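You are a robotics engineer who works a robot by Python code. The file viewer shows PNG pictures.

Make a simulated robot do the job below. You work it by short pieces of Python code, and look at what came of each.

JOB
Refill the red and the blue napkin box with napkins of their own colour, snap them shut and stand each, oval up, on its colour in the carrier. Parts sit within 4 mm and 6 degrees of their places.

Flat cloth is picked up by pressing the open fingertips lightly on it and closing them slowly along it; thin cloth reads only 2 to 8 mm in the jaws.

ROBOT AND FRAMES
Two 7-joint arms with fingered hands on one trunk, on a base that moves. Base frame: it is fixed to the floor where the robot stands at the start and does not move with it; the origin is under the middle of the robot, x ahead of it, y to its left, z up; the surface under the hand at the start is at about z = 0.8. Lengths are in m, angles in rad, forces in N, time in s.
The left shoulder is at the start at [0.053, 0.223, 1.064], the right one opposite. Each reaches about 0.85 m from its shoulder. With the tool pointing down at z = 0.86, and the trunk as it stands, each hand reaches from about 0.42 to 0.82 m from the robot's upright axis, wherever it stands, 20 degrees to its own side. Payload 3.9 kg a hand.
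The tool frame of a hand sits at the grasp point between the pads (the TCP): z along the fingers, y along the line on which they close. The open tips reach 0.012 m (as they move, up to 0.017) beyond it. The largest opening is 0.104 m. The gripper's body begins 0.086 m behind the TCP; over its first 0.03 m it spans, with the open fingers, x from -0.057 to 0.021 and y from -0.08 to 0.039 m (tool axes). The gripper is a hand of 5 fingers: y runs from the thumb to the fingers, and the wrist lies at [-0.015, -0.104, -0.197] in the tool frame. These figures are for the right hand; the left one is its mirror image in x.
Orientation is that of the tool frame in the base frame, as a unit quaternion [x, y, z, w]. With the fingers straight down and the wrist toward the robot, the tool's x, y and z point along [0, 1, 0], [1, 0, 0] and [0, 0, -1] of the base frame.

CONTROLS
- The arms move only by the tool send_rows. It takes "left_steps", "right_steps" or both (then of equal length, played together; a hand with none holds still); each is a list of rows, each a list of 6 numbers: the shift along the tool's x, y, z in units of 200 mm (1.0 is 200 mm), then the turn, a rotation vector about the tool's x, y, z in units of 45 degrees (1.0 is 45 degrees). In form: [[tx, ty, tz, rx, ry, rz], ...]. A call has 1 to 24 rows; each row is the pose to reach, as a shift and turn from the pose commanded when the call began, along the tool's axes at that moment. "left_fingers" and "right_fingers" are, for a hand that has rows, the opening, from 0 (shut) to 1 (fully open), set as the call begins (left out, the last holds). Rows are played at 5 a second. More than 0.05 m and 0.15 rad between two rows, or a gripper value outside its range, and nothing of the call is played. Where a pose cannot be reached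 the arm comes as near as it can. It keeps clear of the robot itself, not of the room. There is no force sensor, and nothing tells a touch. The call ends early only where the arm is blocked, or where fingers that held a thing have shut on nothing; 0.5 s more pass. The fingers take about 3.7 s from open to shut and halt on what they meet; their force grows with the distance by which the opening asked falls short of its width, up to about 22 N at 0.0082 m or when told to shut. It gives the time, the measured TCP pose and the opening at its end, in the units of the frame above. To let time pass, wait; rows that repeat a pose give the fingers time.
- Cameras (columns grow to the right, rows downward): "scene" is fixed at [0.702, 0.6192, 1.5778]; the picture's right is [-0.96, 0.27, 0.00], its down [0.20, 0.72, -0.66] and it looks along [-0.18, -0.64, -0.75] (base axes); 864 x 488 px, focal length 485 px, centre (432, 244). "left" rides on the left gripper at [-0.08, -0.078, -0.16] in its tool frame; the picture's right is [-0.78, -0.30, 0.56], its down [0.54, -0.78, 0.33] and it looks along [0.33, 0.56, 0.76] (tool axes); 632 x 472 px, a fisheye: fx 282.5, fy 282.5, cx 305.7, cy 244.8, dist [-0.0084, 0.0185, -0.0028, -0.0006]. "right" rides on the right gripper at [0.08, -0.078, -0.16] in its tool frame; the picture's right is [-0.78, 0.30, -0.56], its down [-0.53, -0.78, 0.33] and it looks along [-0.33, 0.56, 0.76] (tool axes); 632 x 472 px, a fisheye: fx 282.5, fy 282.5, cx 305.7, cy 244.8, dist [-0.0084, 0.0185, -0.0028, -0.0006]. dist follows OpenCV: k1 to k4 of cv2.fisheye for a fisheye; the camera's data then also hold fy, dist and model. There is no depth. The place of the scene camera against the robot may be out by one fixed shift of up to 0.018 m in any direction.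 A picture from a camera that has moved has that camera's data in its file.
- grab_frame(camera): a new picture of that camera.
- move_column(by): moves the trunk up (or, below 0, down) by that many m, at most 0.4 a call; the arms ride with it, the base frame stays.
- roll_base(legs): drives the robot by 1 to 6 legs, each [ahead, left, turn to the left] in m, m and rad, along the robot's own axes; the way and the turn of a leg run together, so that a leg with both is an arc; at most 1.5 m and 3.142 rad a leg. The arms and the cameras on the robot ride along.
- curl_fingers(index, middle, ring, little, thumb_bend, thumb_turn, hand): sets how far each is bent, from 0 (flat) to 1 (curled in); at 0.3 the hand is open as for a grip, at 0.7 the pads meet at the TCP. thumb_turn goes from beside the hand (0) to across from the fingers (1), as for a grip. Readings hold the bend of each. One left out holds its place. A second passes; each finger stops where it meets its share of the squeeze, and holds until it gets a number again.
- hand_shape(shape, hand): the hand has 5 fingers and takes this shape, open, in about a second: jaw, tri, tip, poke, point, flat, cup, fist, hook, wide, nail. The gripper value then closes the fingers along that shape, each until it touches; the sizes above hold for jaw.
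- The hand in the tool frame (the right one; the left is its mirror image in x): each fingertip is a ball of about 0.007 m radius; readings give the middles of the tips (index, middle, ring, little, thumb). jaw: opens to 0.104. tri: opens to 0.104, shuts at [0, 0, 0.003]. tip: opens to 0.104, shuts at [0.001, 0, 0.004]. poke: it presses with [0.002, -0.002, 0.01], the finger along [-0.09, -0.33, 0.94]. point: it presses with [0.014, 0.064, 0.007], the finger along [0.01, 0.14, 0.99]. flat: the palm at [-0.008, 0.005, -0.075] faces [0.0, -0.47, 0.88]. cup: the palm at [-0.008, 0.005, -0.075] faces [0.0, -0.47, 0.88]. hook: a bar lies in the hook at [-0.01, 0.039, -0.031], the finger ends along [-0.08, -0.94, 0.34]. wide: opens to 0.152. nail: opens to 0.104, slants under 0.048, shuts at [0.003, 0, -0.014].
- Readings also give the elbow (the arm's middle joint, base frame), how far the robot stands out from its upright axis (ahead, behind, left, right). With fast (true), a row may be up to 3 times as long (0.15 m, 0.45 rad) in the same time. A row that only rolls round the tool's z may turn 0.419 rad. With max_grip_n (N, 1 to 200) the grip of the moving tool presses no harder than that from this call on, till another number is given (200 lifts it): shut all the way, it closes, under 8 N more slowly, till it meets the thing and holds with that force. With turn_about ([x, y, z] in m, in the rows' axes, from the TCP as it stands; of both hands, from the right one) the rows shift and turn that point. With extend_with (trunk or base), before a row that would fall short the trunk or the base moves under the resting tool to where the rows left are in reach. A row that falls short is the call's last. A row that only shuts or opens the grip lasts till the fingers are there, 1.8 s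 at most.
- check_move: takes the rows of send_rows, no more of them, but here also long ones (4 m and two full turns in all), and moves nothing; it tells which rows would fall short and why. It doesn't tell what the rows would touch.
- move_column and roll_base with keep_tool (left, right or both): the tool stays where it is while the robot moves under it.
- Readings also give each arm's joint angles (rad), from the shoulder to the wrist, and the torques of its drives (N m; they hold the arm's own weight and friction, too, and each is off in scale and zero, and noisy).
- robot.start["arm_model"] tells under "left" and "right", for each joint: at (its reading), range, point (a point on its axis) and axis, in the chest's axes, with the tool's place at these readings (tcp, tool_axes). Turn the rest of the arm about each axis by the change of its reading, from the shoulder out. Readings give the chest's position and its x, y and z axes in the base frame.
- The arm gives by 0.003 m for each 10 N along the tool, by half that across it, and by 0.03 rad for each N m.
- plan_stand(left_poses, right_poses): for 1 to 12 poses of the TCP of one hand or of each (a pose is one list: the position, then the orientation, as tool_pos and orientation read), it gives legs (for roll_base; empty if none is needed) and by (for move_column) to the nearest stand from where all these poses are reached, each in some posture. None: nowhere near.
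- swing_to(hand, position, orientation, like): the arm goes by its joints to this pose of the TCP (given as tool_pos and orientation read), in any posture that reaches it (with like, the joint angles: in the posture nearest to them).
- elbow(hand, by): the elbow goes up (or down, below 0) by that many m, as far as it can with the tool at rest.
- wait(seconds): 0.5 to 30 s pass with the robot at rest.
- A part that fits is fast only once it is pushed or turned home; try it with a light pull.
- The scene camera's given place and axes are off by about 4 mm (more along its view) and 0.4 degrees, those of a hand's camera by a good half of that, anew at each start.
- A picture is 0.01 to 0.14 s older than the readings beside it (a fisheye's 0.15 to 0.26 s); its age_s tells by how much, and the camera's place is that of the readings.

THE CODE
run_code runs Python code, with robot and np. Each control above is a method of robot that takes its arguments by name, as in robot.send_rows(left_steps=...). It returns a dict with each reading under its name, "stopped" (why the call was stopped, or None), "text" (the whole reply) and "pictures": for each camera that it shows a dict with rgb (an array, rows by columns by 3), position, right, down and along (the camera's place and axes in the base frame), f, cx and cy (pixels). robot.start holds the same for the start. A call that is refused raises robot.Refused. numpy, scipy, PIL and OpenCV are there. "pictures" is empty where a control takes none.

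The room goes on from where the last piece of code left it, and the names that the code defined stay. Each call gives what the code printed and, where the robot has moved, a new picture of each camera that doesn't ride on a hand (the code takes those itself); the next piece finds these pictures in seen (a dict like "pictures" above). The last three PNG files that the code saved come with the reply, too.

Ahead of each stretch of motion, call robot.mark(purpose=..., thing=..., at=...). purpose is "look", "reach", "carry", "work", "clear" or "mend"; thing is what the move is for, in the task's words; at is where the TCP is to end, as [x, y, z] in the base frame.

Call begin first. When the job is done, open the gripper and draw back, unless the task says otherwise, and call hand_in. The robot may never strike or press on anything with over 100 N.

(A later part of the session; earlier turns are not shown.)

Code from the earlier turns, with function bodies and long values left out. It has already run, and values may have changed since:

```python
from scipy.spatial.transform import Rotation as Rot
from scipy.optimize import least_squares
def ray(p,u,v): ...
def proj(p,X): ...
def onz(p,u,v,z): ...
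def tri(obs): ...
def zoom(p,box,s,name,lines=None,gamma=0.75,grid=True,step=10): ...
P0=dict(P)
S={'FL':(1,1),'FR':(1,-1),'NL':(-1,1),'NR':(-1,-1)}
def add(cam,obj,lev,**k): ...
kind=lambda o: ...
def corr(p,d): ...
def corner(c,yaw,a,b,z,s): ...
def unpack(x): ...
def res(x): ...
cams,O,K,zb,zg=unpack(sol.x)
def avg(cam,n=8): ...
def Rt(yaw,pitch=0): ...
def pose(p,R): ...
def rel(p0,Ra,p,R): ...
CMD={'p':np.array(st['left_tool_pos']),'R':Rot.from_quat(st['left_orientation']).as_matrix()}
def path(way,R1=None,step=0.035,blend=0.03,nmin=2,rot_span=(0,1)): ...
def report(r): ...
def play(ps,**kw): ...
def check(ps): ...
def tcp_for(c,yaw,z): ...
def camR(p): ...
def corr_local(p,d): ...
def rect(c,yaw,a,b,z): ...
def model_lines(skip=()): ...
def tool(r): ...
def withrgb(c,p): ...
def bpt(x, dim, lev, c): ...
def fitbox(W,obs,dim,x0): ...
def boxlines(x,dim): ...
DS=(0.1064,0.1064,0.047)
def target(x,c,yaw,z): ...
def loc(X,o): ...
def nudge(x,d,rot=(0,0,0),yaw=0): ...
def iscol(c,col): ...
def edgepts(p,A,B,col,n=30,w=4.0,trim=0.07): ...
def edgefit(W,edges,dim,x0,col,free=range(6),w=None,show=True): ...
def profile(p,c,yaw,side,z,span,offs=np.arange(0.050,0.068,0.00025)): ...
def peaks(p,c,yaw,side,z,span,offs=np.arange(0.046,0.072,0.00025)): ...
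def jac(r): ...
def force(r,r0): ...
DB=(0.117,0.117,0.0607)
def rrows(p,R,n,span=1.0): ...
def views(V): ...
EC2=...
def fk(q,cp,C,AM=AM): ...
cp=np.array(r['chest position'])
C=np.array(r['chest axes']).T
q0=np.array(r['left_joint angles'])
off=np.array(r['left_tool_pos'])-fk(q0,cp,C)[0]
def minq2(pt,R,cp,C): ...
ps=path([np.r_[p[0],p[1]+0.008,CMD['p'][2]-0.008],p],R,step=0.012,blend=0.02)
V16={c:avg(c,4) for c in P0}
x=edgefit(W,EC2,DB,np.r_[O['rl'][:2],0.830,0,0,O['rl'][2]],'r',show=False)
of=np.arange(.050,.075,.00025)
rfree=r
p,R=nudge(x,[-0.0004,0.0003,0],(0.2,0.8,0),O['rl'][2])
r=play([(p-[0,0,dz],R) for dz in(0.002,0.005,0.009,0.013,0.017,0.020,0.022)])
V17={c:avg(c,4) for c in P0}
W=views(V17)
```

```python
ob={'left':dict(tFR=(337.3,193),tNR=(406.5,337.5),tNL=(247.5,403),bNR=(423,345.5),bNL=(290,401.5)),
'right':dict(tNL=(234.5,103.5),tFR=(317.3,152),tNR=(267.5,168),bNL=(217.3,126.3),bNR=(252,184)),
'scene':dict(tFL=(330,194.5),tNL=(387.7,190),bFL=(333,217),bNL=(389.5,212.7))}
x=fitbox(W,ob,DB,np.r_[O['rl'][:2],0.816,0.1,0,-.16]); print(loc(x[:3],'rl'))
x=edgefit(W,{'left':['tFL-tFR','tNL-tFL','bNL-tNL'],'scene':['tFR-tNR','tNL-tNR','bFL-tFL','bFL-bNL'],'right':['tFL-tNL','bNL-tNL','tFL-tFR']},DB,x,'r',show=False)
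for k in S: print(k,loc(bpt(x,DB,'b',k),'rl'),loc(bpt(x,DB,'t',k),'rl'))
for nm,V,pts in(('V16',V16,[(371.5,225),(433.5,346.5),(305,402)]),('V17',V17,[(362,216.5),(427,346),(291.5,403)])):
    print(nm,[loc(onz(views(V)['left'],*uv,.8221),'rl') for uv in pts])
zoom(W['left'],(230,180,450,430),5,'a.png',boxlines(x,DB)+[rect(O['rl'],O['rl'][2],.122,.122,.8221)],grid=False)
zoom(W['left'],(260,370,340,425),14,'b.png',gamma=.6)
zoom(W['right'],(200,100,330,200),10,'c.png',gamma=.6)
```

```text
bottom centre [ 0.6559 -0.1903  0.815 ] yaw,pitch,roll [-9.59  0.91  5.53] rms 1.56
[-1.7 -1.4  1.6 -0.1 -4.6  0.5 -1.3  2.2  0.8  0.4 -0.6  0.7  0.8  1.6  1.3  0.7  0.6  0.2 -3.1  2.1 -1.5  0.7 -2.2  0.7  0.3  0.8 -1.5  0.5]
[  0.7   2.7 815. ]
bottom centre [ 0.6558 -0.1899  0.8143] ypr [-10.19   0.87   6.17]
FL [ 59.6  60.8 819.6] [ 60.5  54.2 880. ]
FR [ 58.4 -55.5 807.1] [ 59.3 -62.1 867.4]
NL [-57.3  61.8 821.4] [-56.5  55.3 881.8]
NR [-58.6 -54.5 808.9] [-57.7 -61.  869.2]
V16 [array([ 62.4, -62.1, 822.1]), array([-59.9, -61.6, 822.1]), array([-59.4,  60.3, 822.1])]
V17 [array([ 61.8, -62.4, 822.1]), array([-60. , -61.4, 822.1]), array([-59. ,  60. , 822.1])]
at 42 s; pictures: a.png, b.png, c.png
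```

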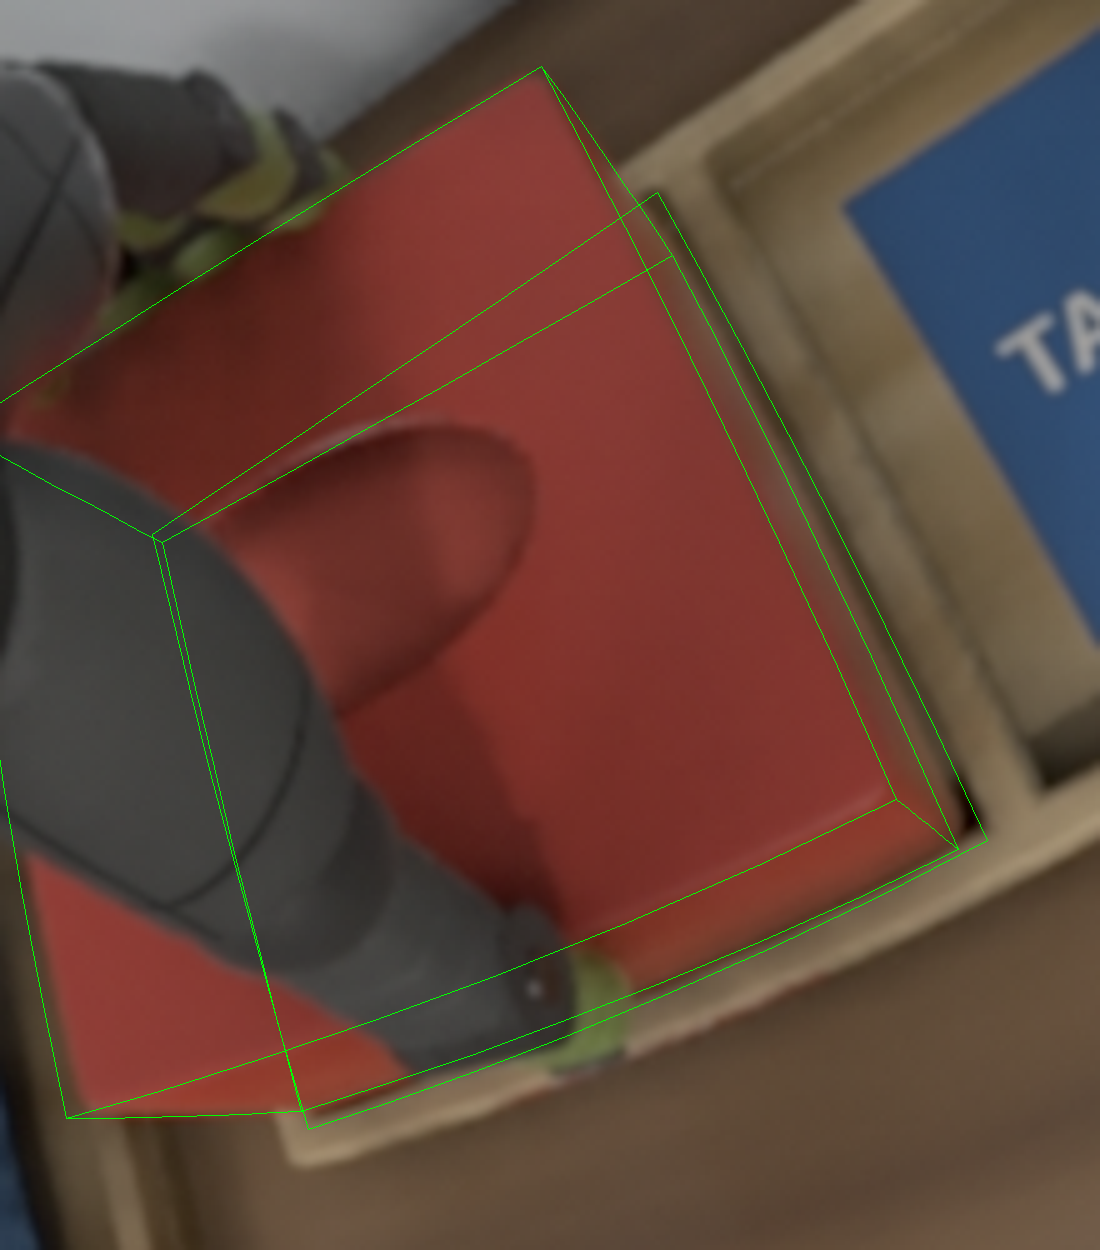

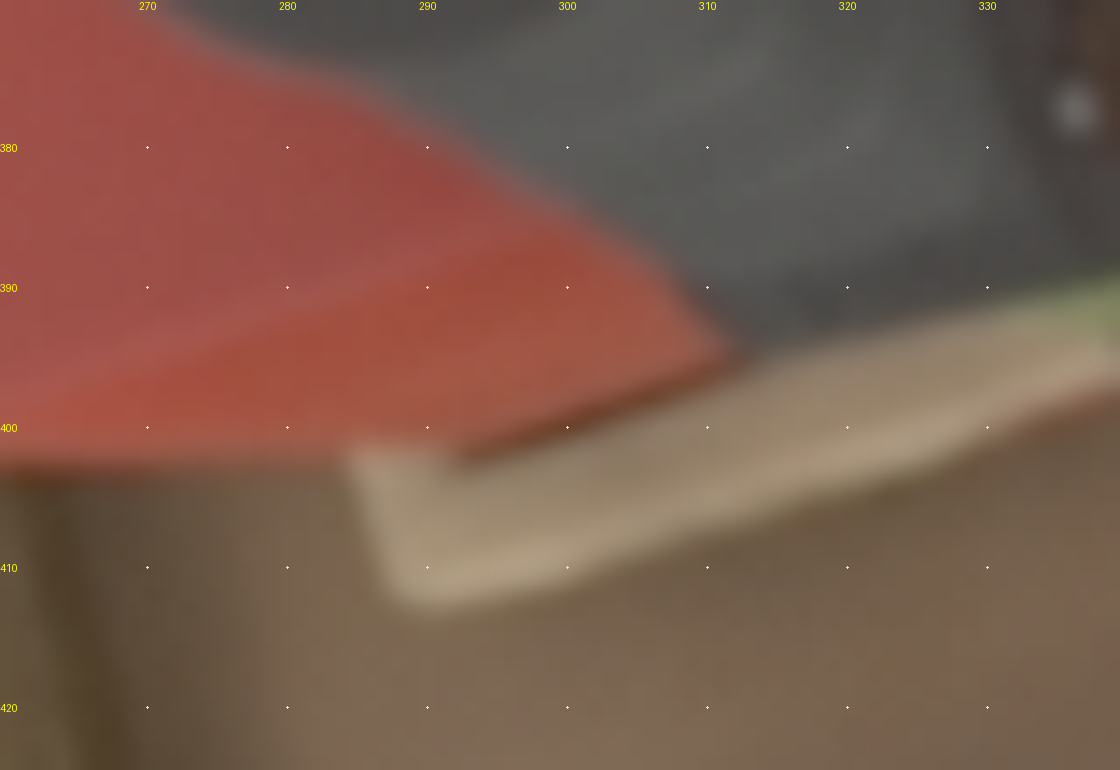

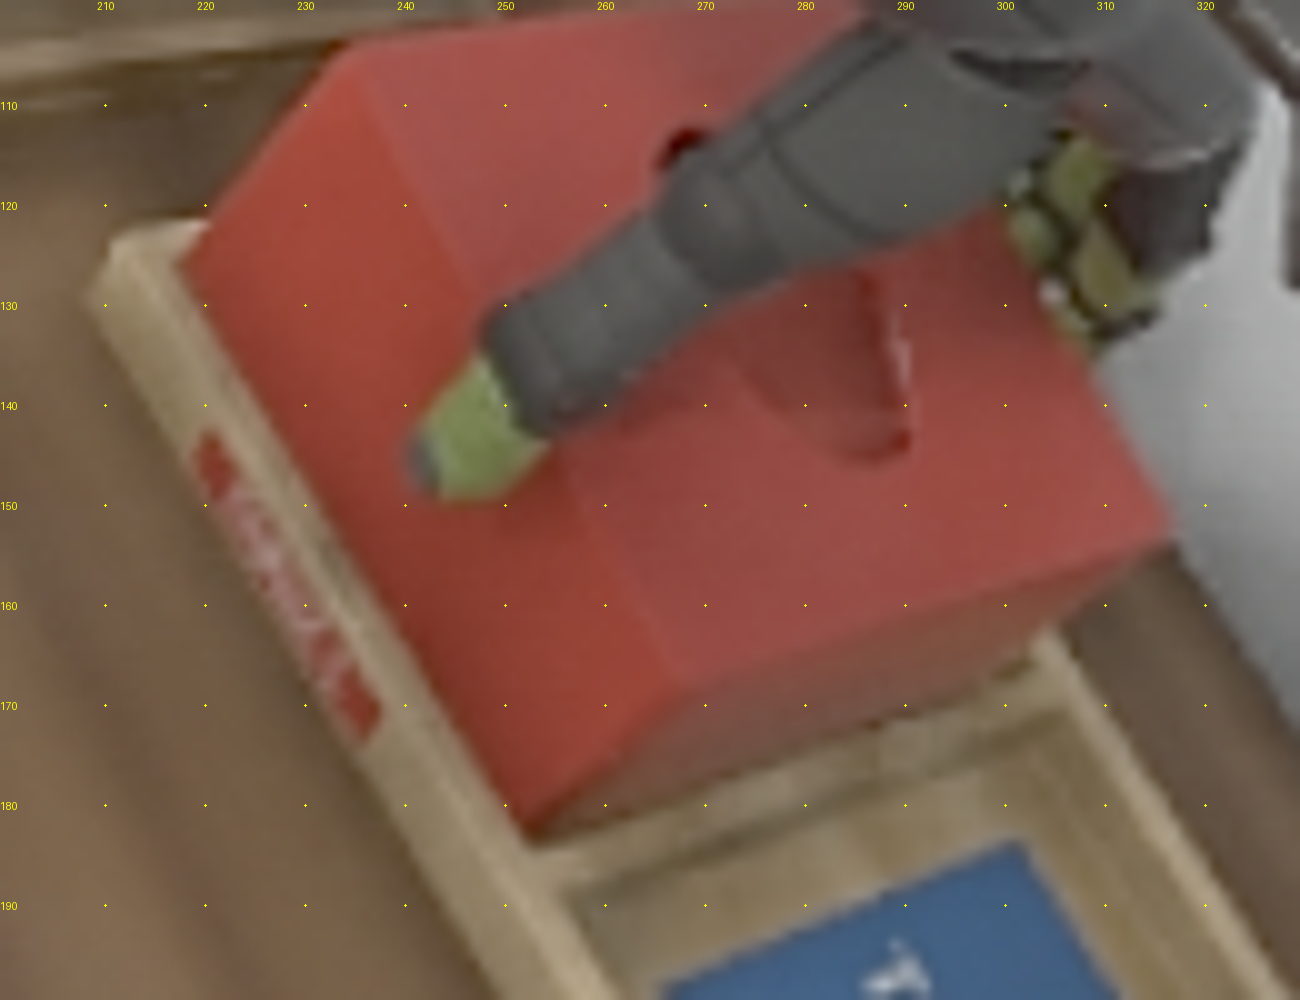

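```python
ps=[nudge(x,[0,dy/1000,dz/1000],(ro,ro*0.08,0),O['rl'][2]) for dz,dy,ro in[(4,-.7,0),(7.5,-2.5,-.4),(8,-4.3,-1),(7.5,-4.4,-2),(6,-4.4,-3.3),(4,-4.4,-4.6),(2,-4.4,-5.6),(0,-4.4,-6),(-2,-4.4,-6)]]
robot.mark(purpose='mend',thing='red napkin box',at=list(map(float,ps[-1][0])))
check(ps)
r=play(ps); print(force(r,rfree))
V18={c:avg(c,4) for c in P0}; W=views(V18)
EP={'left':['tFL-tFR','tNL-tFL','bNL-tNL'],'scene':['tFR-tNR','tNL-tNR','bFL-tFL'],'right':['tFL-tNL','bNL-tNL','tFL-tFR']}
x=edgefit(W,EP,DB,np.r_[O['rl'][:2],0.809,0,0,O['rl'][2]],'r',show=False); print(loc(x[:3],'rl'))
zoom(W['left'],(230,150,480,430),5,'a.png',boxlines(x,DB)[:1])
zoom(W['right'],(180,60,340,230),7,'b.png',boxlines(x,DB)[:1])
zoom(W['scene'],(310,130,420,240),9,'c.png',boxlines(x,DB)[:1])
```

```text
every row is in reach
left fingertips at the last pose, as now bent (base frame): [[0.715, -0.218, 0.862], [0.717, -0.201, 0.857], [0.721, -0.185, 0.86], [0.714, -0.166, 0.874], [0.589, -0.19, 0.856]]
t 44.7 stopped None pos [ 0.6512 -0.2006  0.8588] err mm [-1.2 -0.6  0.5] rot err deg [-0.06  0.13  0.11] w 0.1121
 tips [[-0.0062, 0.0649, -0.0006], [0.0113, 0.0628, 0.0014], [0.0277, 0.0653, -0.003], [0.0436, 0.0559, -0.0188], [-0.001, -0.063, -0.0001]] bend [0.27, 0.27, 0.27, 0.31, 0.38, 0.97]
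 q [1.88, -0.279, -1.449, 0.81, 1.033, -1.203, 1.021] tau [13.76, -0.21, 2.8, -0.18, -0.34, 0.43, -0.04]
[ 2.2 -0.3 -3.3]
bottom centre [ 0.6542 -0.1923  0.8094] ypr [-8.48  0.26  1.19]
[ -0.6   0.5 809.4]
at 45 s; pictures: scene, a.png, b.png, c.png
```

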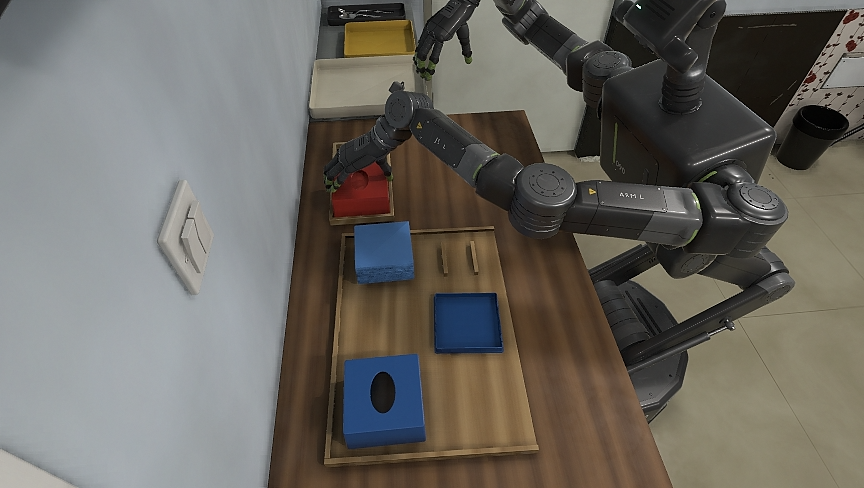

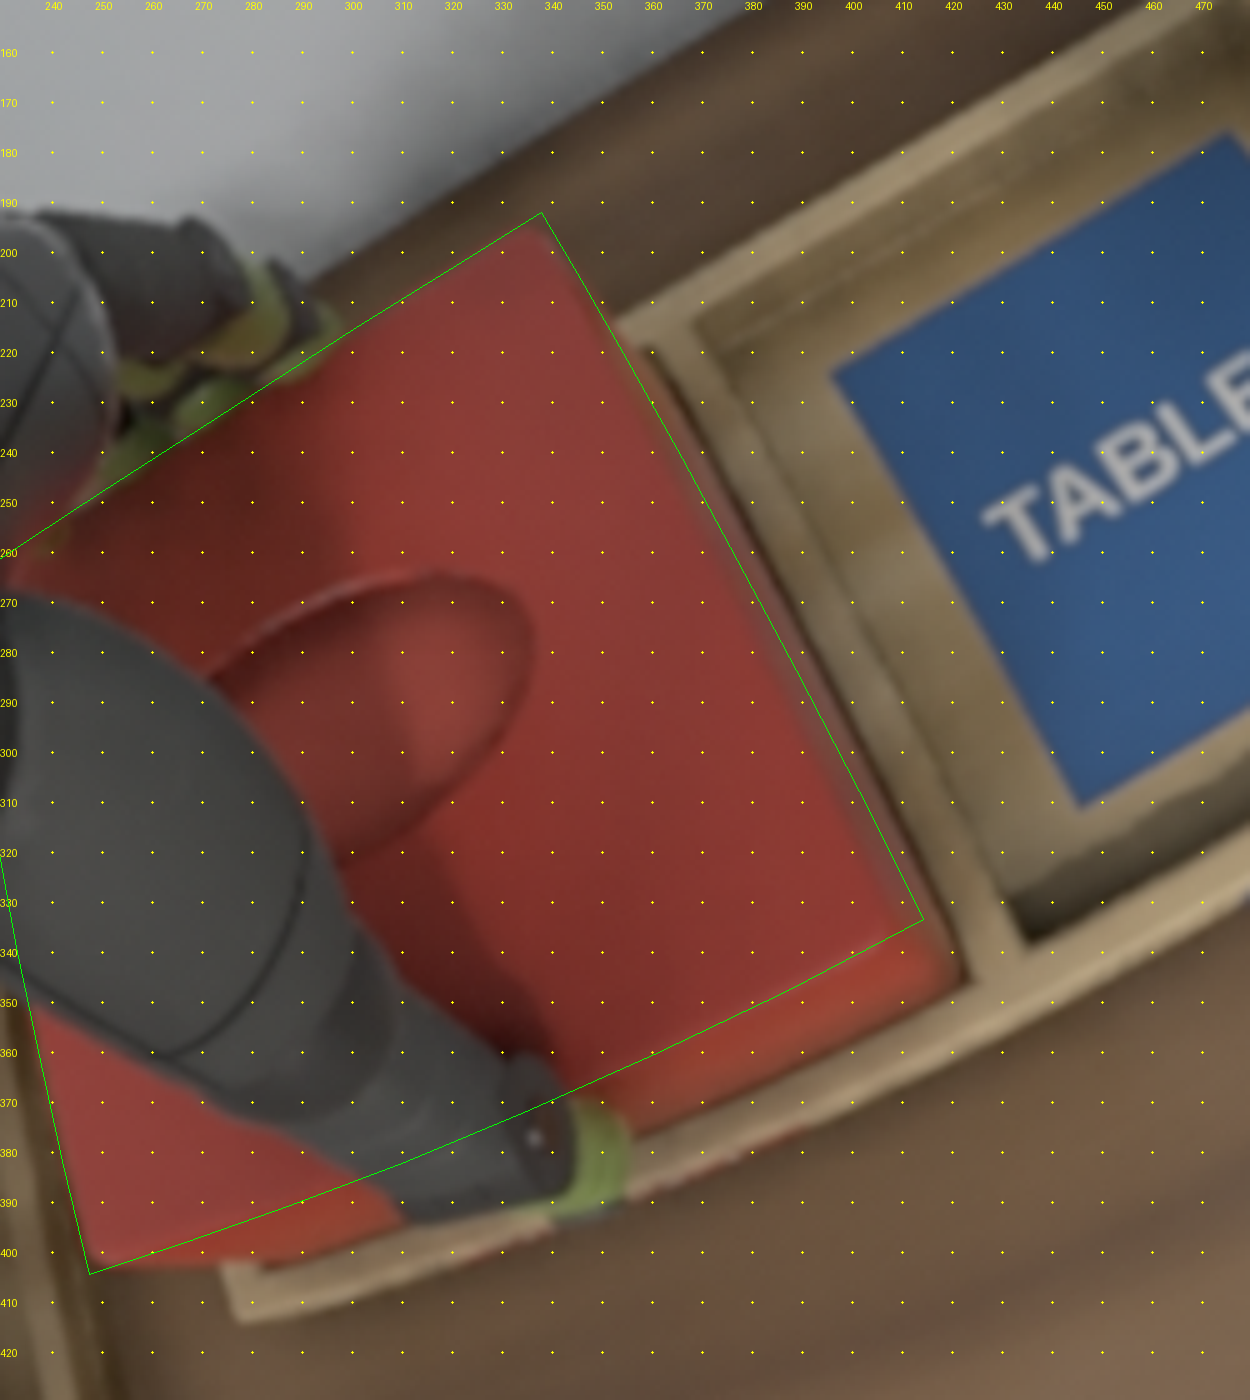

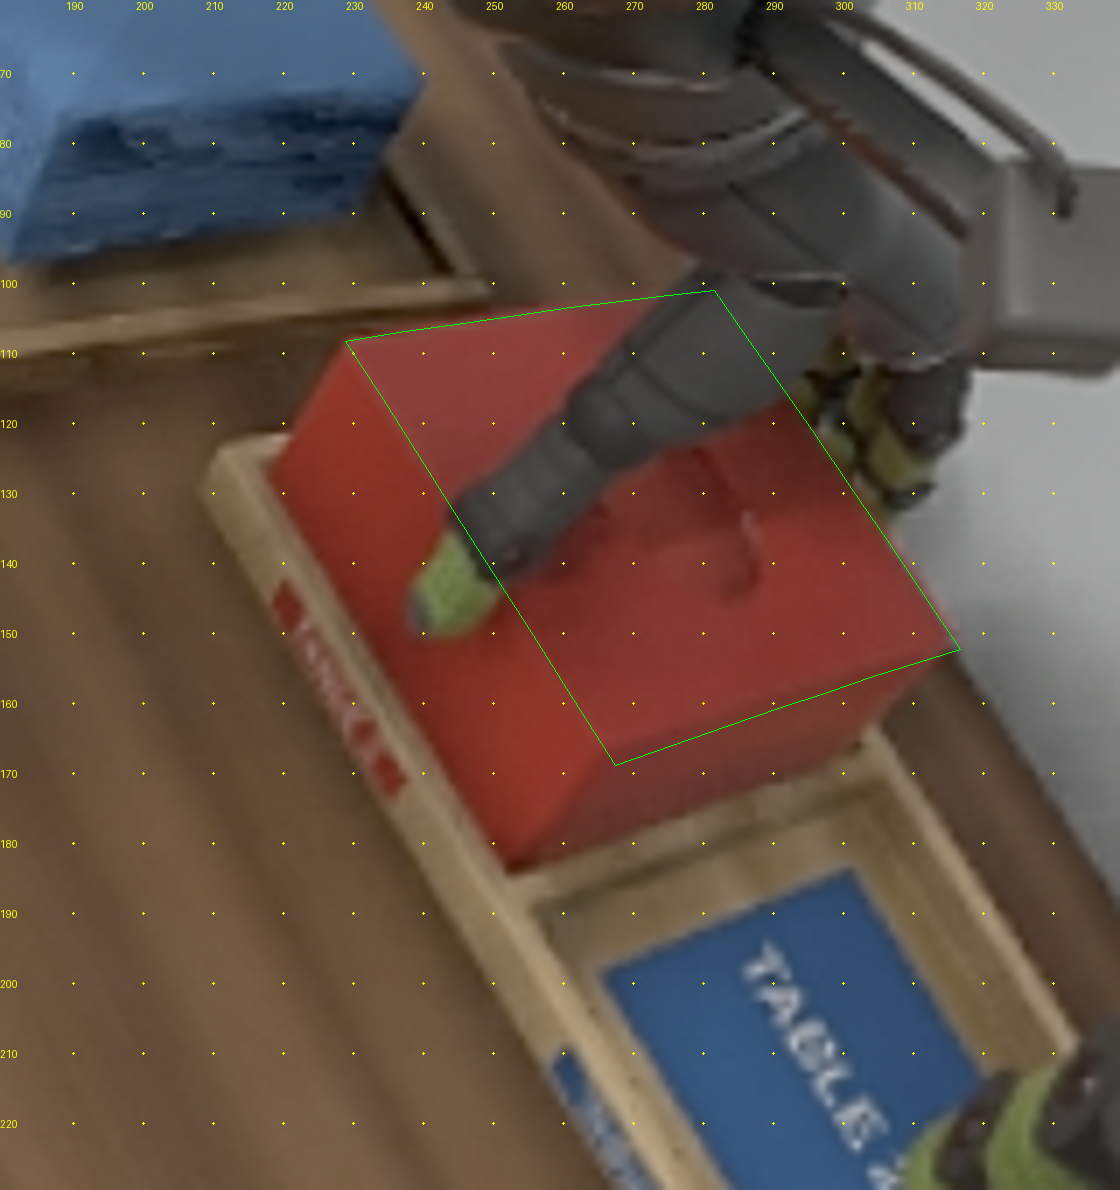

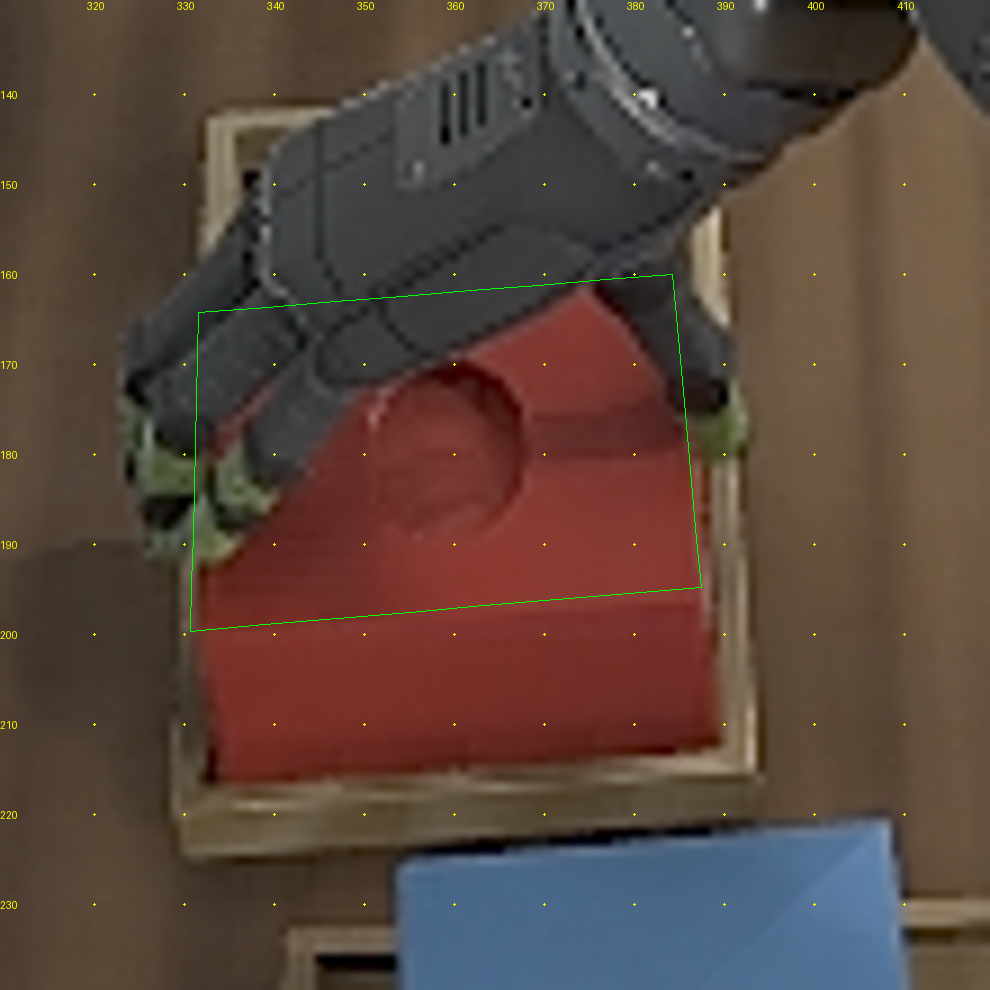

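```python
robot.mark(purpose='clear',thing='red napkin box',at=list(map(float,CMD['p'])))
r=play([(CMD['p'],CMD['R'])],left_fingers=0.87)
yaw=O['bs'][2]; R=Rt(yaw,np.radians(-2)); p=np.r_[O['bs'][:2],0.888]-R[:,0]*0.007
ps=path([CMD['p']+[0,0.006,0.046],p+[0,0,0.02],p],R,step=0.03,blend=0.025,rot_span=(0.15,0.85))
ck=robot.check_move(left_steps=[rel(CMD['p'],CMD['R'],a,b) for a,b in ps])['text']; print(ck)
if r['left_width']>0.124 and ck.startswith('every'):
    robot.mark(purpose='reach',thing='blue napkins',at=[float(p[0]),float(p[1]),0.859])
    r=play(ps); print(r['left_elbow'])
V19={c:avg(c,4) for c in P0}; W=views(V19)
zoom(W['left'],(160,0,580,460),3,'a.png',model_lines(('rs','rb','rc','tr','rl')),grid=False)
zoom(W['right'],(180,60,340,230),7,'b.png')
zoom(W['scene'],(310,130,440,300),7,'c.png')
```

```text
t 45.9 stopped None pos [ 0.6524 -0.2008  0.8569] err mm [-0.  -0.8 -1.4] rot err deg [-0.08 -0.03  0.19] w 0.132
 tips [[-0.0061, 0.0721, -0.0077], [0.0103, 0.0738, -0.0043], [0.0284, 0.0748, -0.0089], [0.043, 0.069, -0.0273], [-0.0002, -0.0746, -0.0063]] bend [0.21, 0.22, 0.2, 0.13, 0.0, 1.0]
 q [1.878, -0.278, -1.45, 0.813, 1.03, -1.201, 1.025] tau [14.81, 0.91, 2.72, 0.32, -0.74, 0.97, 0.1]
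every row is in reach
left fingertips at the last pose, as now bent (base frame): [[0.711, -0.021, 0.896], [0.715, -0.004, 0.895], [0.717, 0.012, 0.899], [0.714, 0.028, 0.917], [0.567, 0.007, 0.89]]
t 48.5 stopped None pos [ 0.6397 -0.0048  0.8872] err mm [-1.5 -0.8 -0.8] rot err deg [-0.1  -0.02  0.05] w 0.1321
 tips [[-0.0056, 0.0719, -0.0055], [0.0112, 0.0736, -0.0055], [0.0284, 0.0748, -0.0089], [0.043, 0.069, -0.0273], [-0.0002, -0.0746, -0.0063]] bend [0.22, 0.22, 0.2, 0.13, 0.0, 1.0]
 q [1.95, 0.288, -1.482, 1.45, 1.098, -1.353, 1.051] tau [14.21, 0.56, 4.02, -0.15, -0.83, 0.66, 0.09]
[0.3982, 0.2952, 1.0394]
at 49 s; pictures: scene, a.png, b.png, c.png
```

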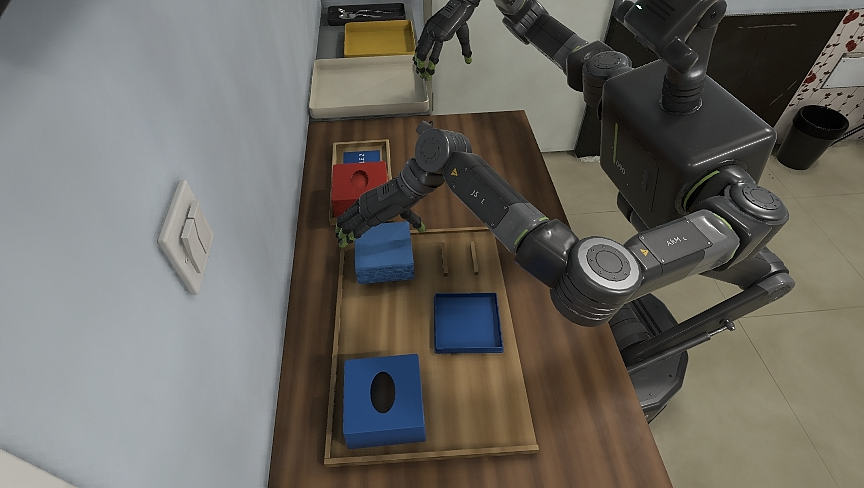

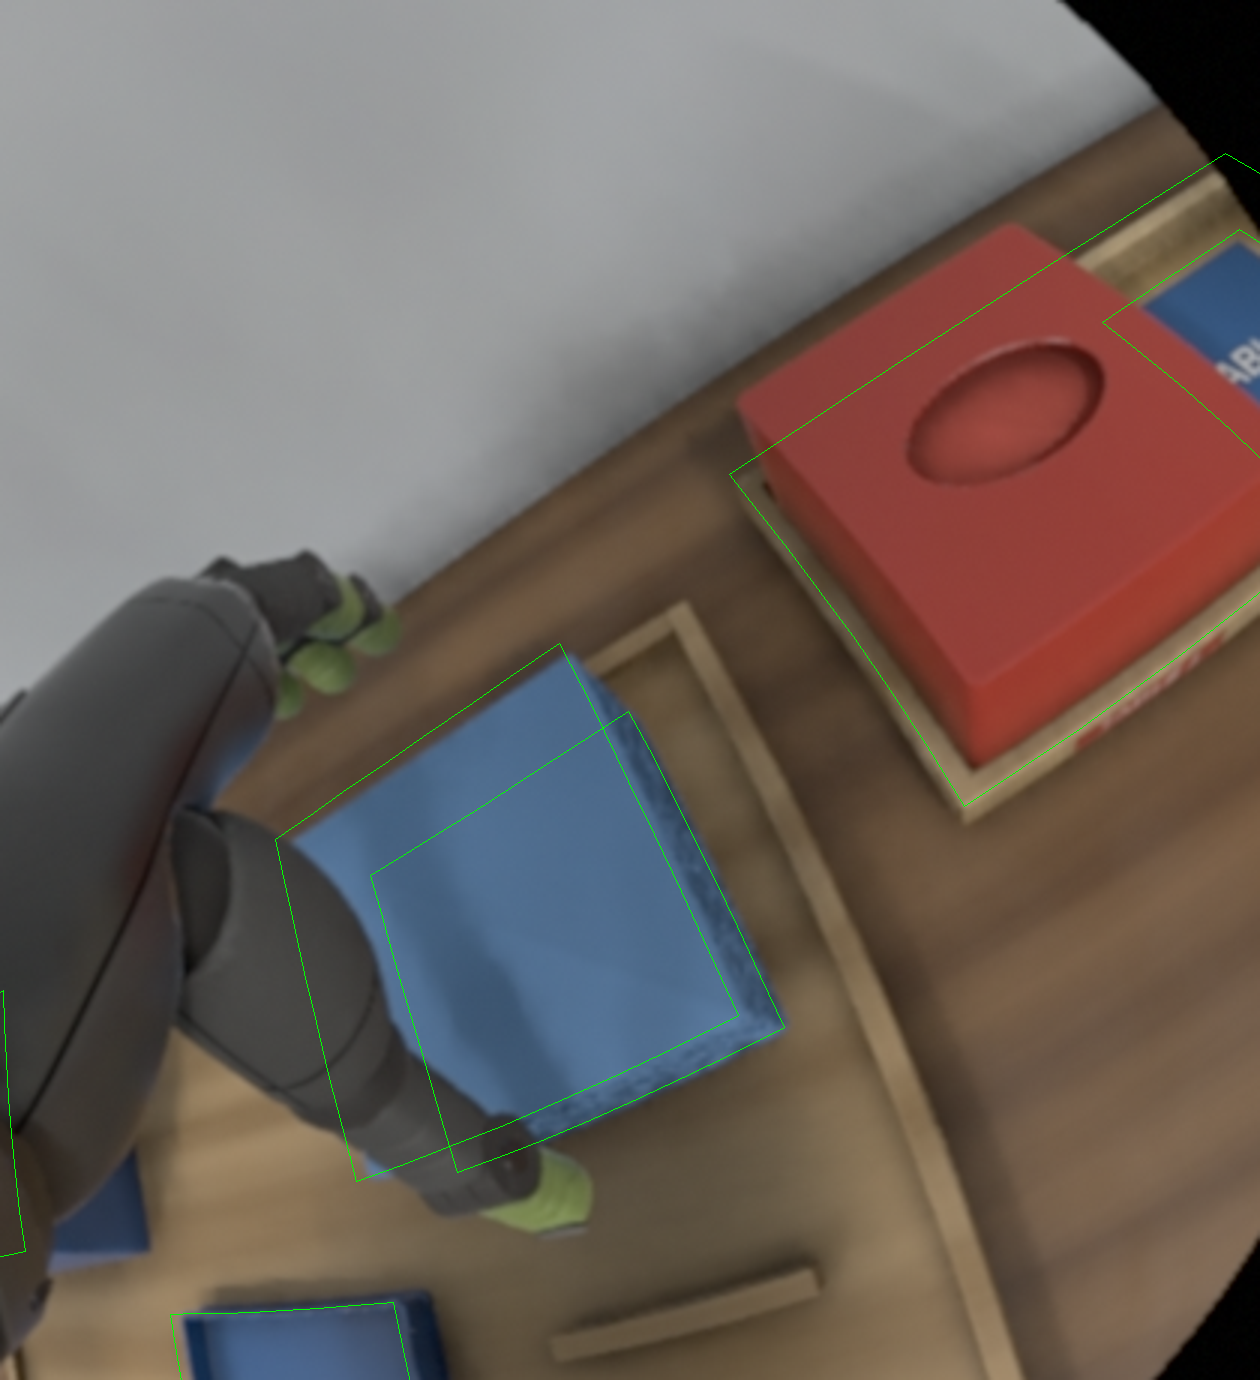

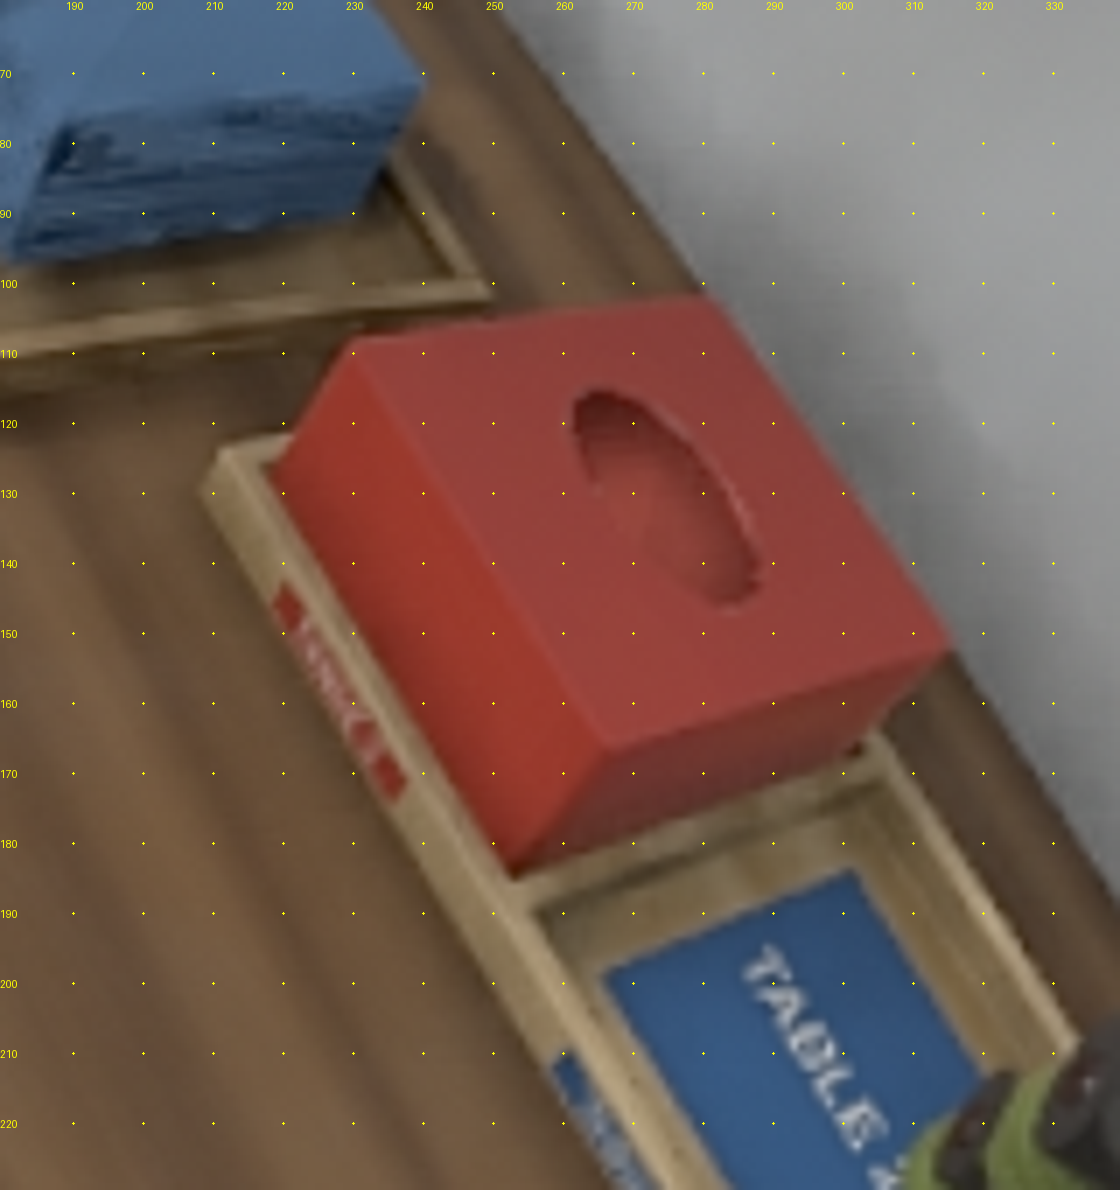

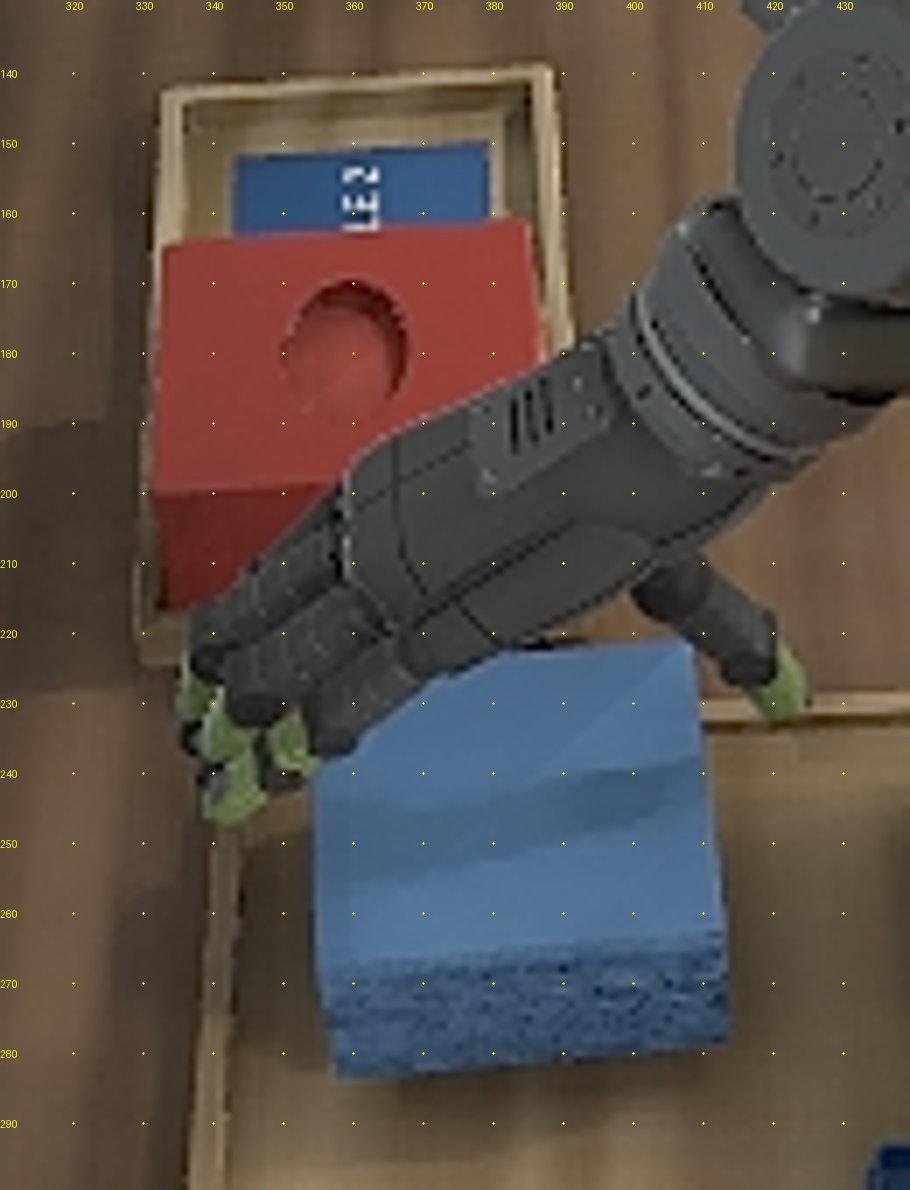

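```python
xs=edgefit(W,{'left':['tFL-tFR','bFR-bNR','bNR-bNL','bFR-tFR']},DS,np.r_[O['bs'][:2],.8225,0,0,O['bs'][2]],'b',free=[0,1,2,5])
xs2=edgefit(W,{'scene':['tFR-tNR','tNR-tNL','tFL-tFR','bFL-bNL'],'right':['bNR-bFR','bNR-bNL','tFL-tFR']},DS,np.r_[O['bs'][:2],.8252,0,0,O['bs'][2]],'b',free=[0,1,2,5])
zoom(W['left'],(230,190,450,420),5,'a.png',boxlines(xs,DS))
```

```text
left tFL tFR 30 -0.05 0.17
   left bFR bNR 30 -0.32 0.31
   left bNR bNL 22 0.06 0.56
   left bFR tFR 30 -0.48 0.55
bottom centre [0.6423 0.0028 0.8198] ypr [-8.44  0.    0.  ]
   scene tFR tNR 10 0.07 0.08
   scene tNR tNL 30 -0.22 0.12
   scene tFL tFR 19 0.1 0.1
   scene bFL bNL 30 0.28 0.37
   right bNR bFR 30 0.32 0.36
   right bNR bNL 30 0.17 0.26
   right tFL tFR 30 -0.24 0.08
bottom centre [0.6424 0.003  0.8258] ypr [-8.54  0.    0.  ]
at 49 s; pictures: a.png
```

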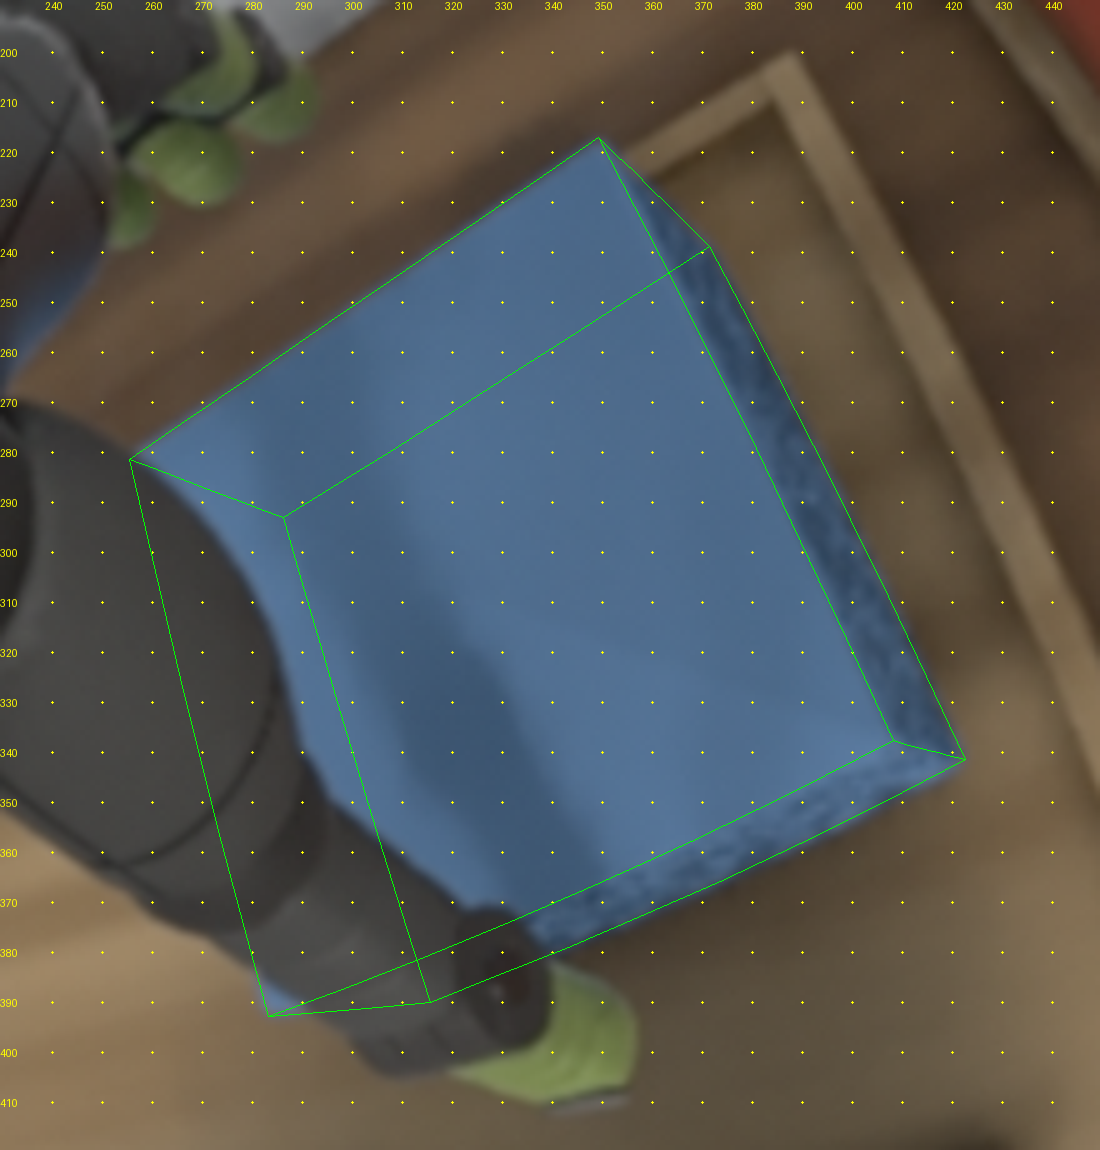

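```python
R=CMD['R']; p=np.r_[CMD['p'][:2]+[0.001,0.0005],0.857]
r=play(path([p],R,step=0.012),left_fingers=0.80)
r=play([(p,R)],left_fingers=0.62,max_grip_n=14)
pt,_=tcp_for(O['bb'],O['bb'][2],0.846)
robot.mark(purpose='carry',thing='blue napkins',at=list(map(float,pt)))
V20={c:avg(c,3) for c in P0}
if 0.098<r['left_width']<0.114:
    r=play(path([CMD['p']+[0,0,0.016],CMD['p']+[-0.006,0.018,0.028]],step=0.012))
V21={c:avg(c,4) for c in P0}; W=views(V21)
zoom(W['left'],(200,160,480,440),5,'a.png')
zoom(W['right'],(120,0,280,140),7,'b.png')
zoom(W['scene'],(330,180,450,310),8,'c.png')
```

```text
t 49.8 stopped None pos [ 0.6416 -0.0047  0.8565] err mm [-0.6 -1.2 -0.5] rot err deg [-0.1  -0.02  0.05] w 0.1203
 tips [[-0.0056, 0.0661, -0.0016], [0.0109, 0.0678, -0.001], [0.0282, 0.0686, -0.0039], [0.042, 0.0619, -0.0231], [0.0004, -0.0681, -0.0026]] bend [0.26, 0.25, 0.24, 0.23, 0.03, 0.98]
 q [1.895, 0.297, -1.503, 1.47, 1.044, -1.316, 1.075] tau [14.43, -0.35, 4.29, -0.94, -0.92, 0.86, 0.07]
t 51.1 stopped None pos [ 0.6422 -0.0039  0.8556] err mm [-0.  -0.4 -1.4] rot err deg [-0.11 -0.19  0.05] w 0.1087
 tips [[-0.0063, 0.0632, 0.0014], [0.0111, 0.0594, 0.0024], [0.0278, 0.0588, -0.0009], [0.0419, 0.0545, -0.0167], [-0.0001, -0.0605, 0.001]] bend [0.28, 0.3, 0.3, 0.34, 0.36, 0.97]
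 q [1.895, 0.298, -1.503, 1.47, 1.044, -1.316, 1.077] tau [13.81, 0.49, 4.44, -0.36, -0.69, 0.62, 0.0]
t 52.7 stopped None pos [0.6353 0.0144 0.8839] err mm [-0.9 -0.1 -1.1] rot err deg [-0.02 -0.11  0.05] w 0.0999
 tips [[-0.0063, 0.0632, 0.0014], [0.0114, 0.0608, 0.0021], [0.0289, 0.0611, -0.0001], [0.0419, 0.0545, -0.0167], [0.0013, -0.0597, 0.0009]] bend [0.27, 0.29, 0.29, 0.34, 0.36, 0.97]
 q [1.948, 0.351, -1.484, 1.515, 1.1, -1.349, 1.052] tau [14.9, 0.17, 5.19, -0.32, -0.79, 0.75, 0.08]
at 53 s; pictures: scene, a.png, b.png, c.png
```

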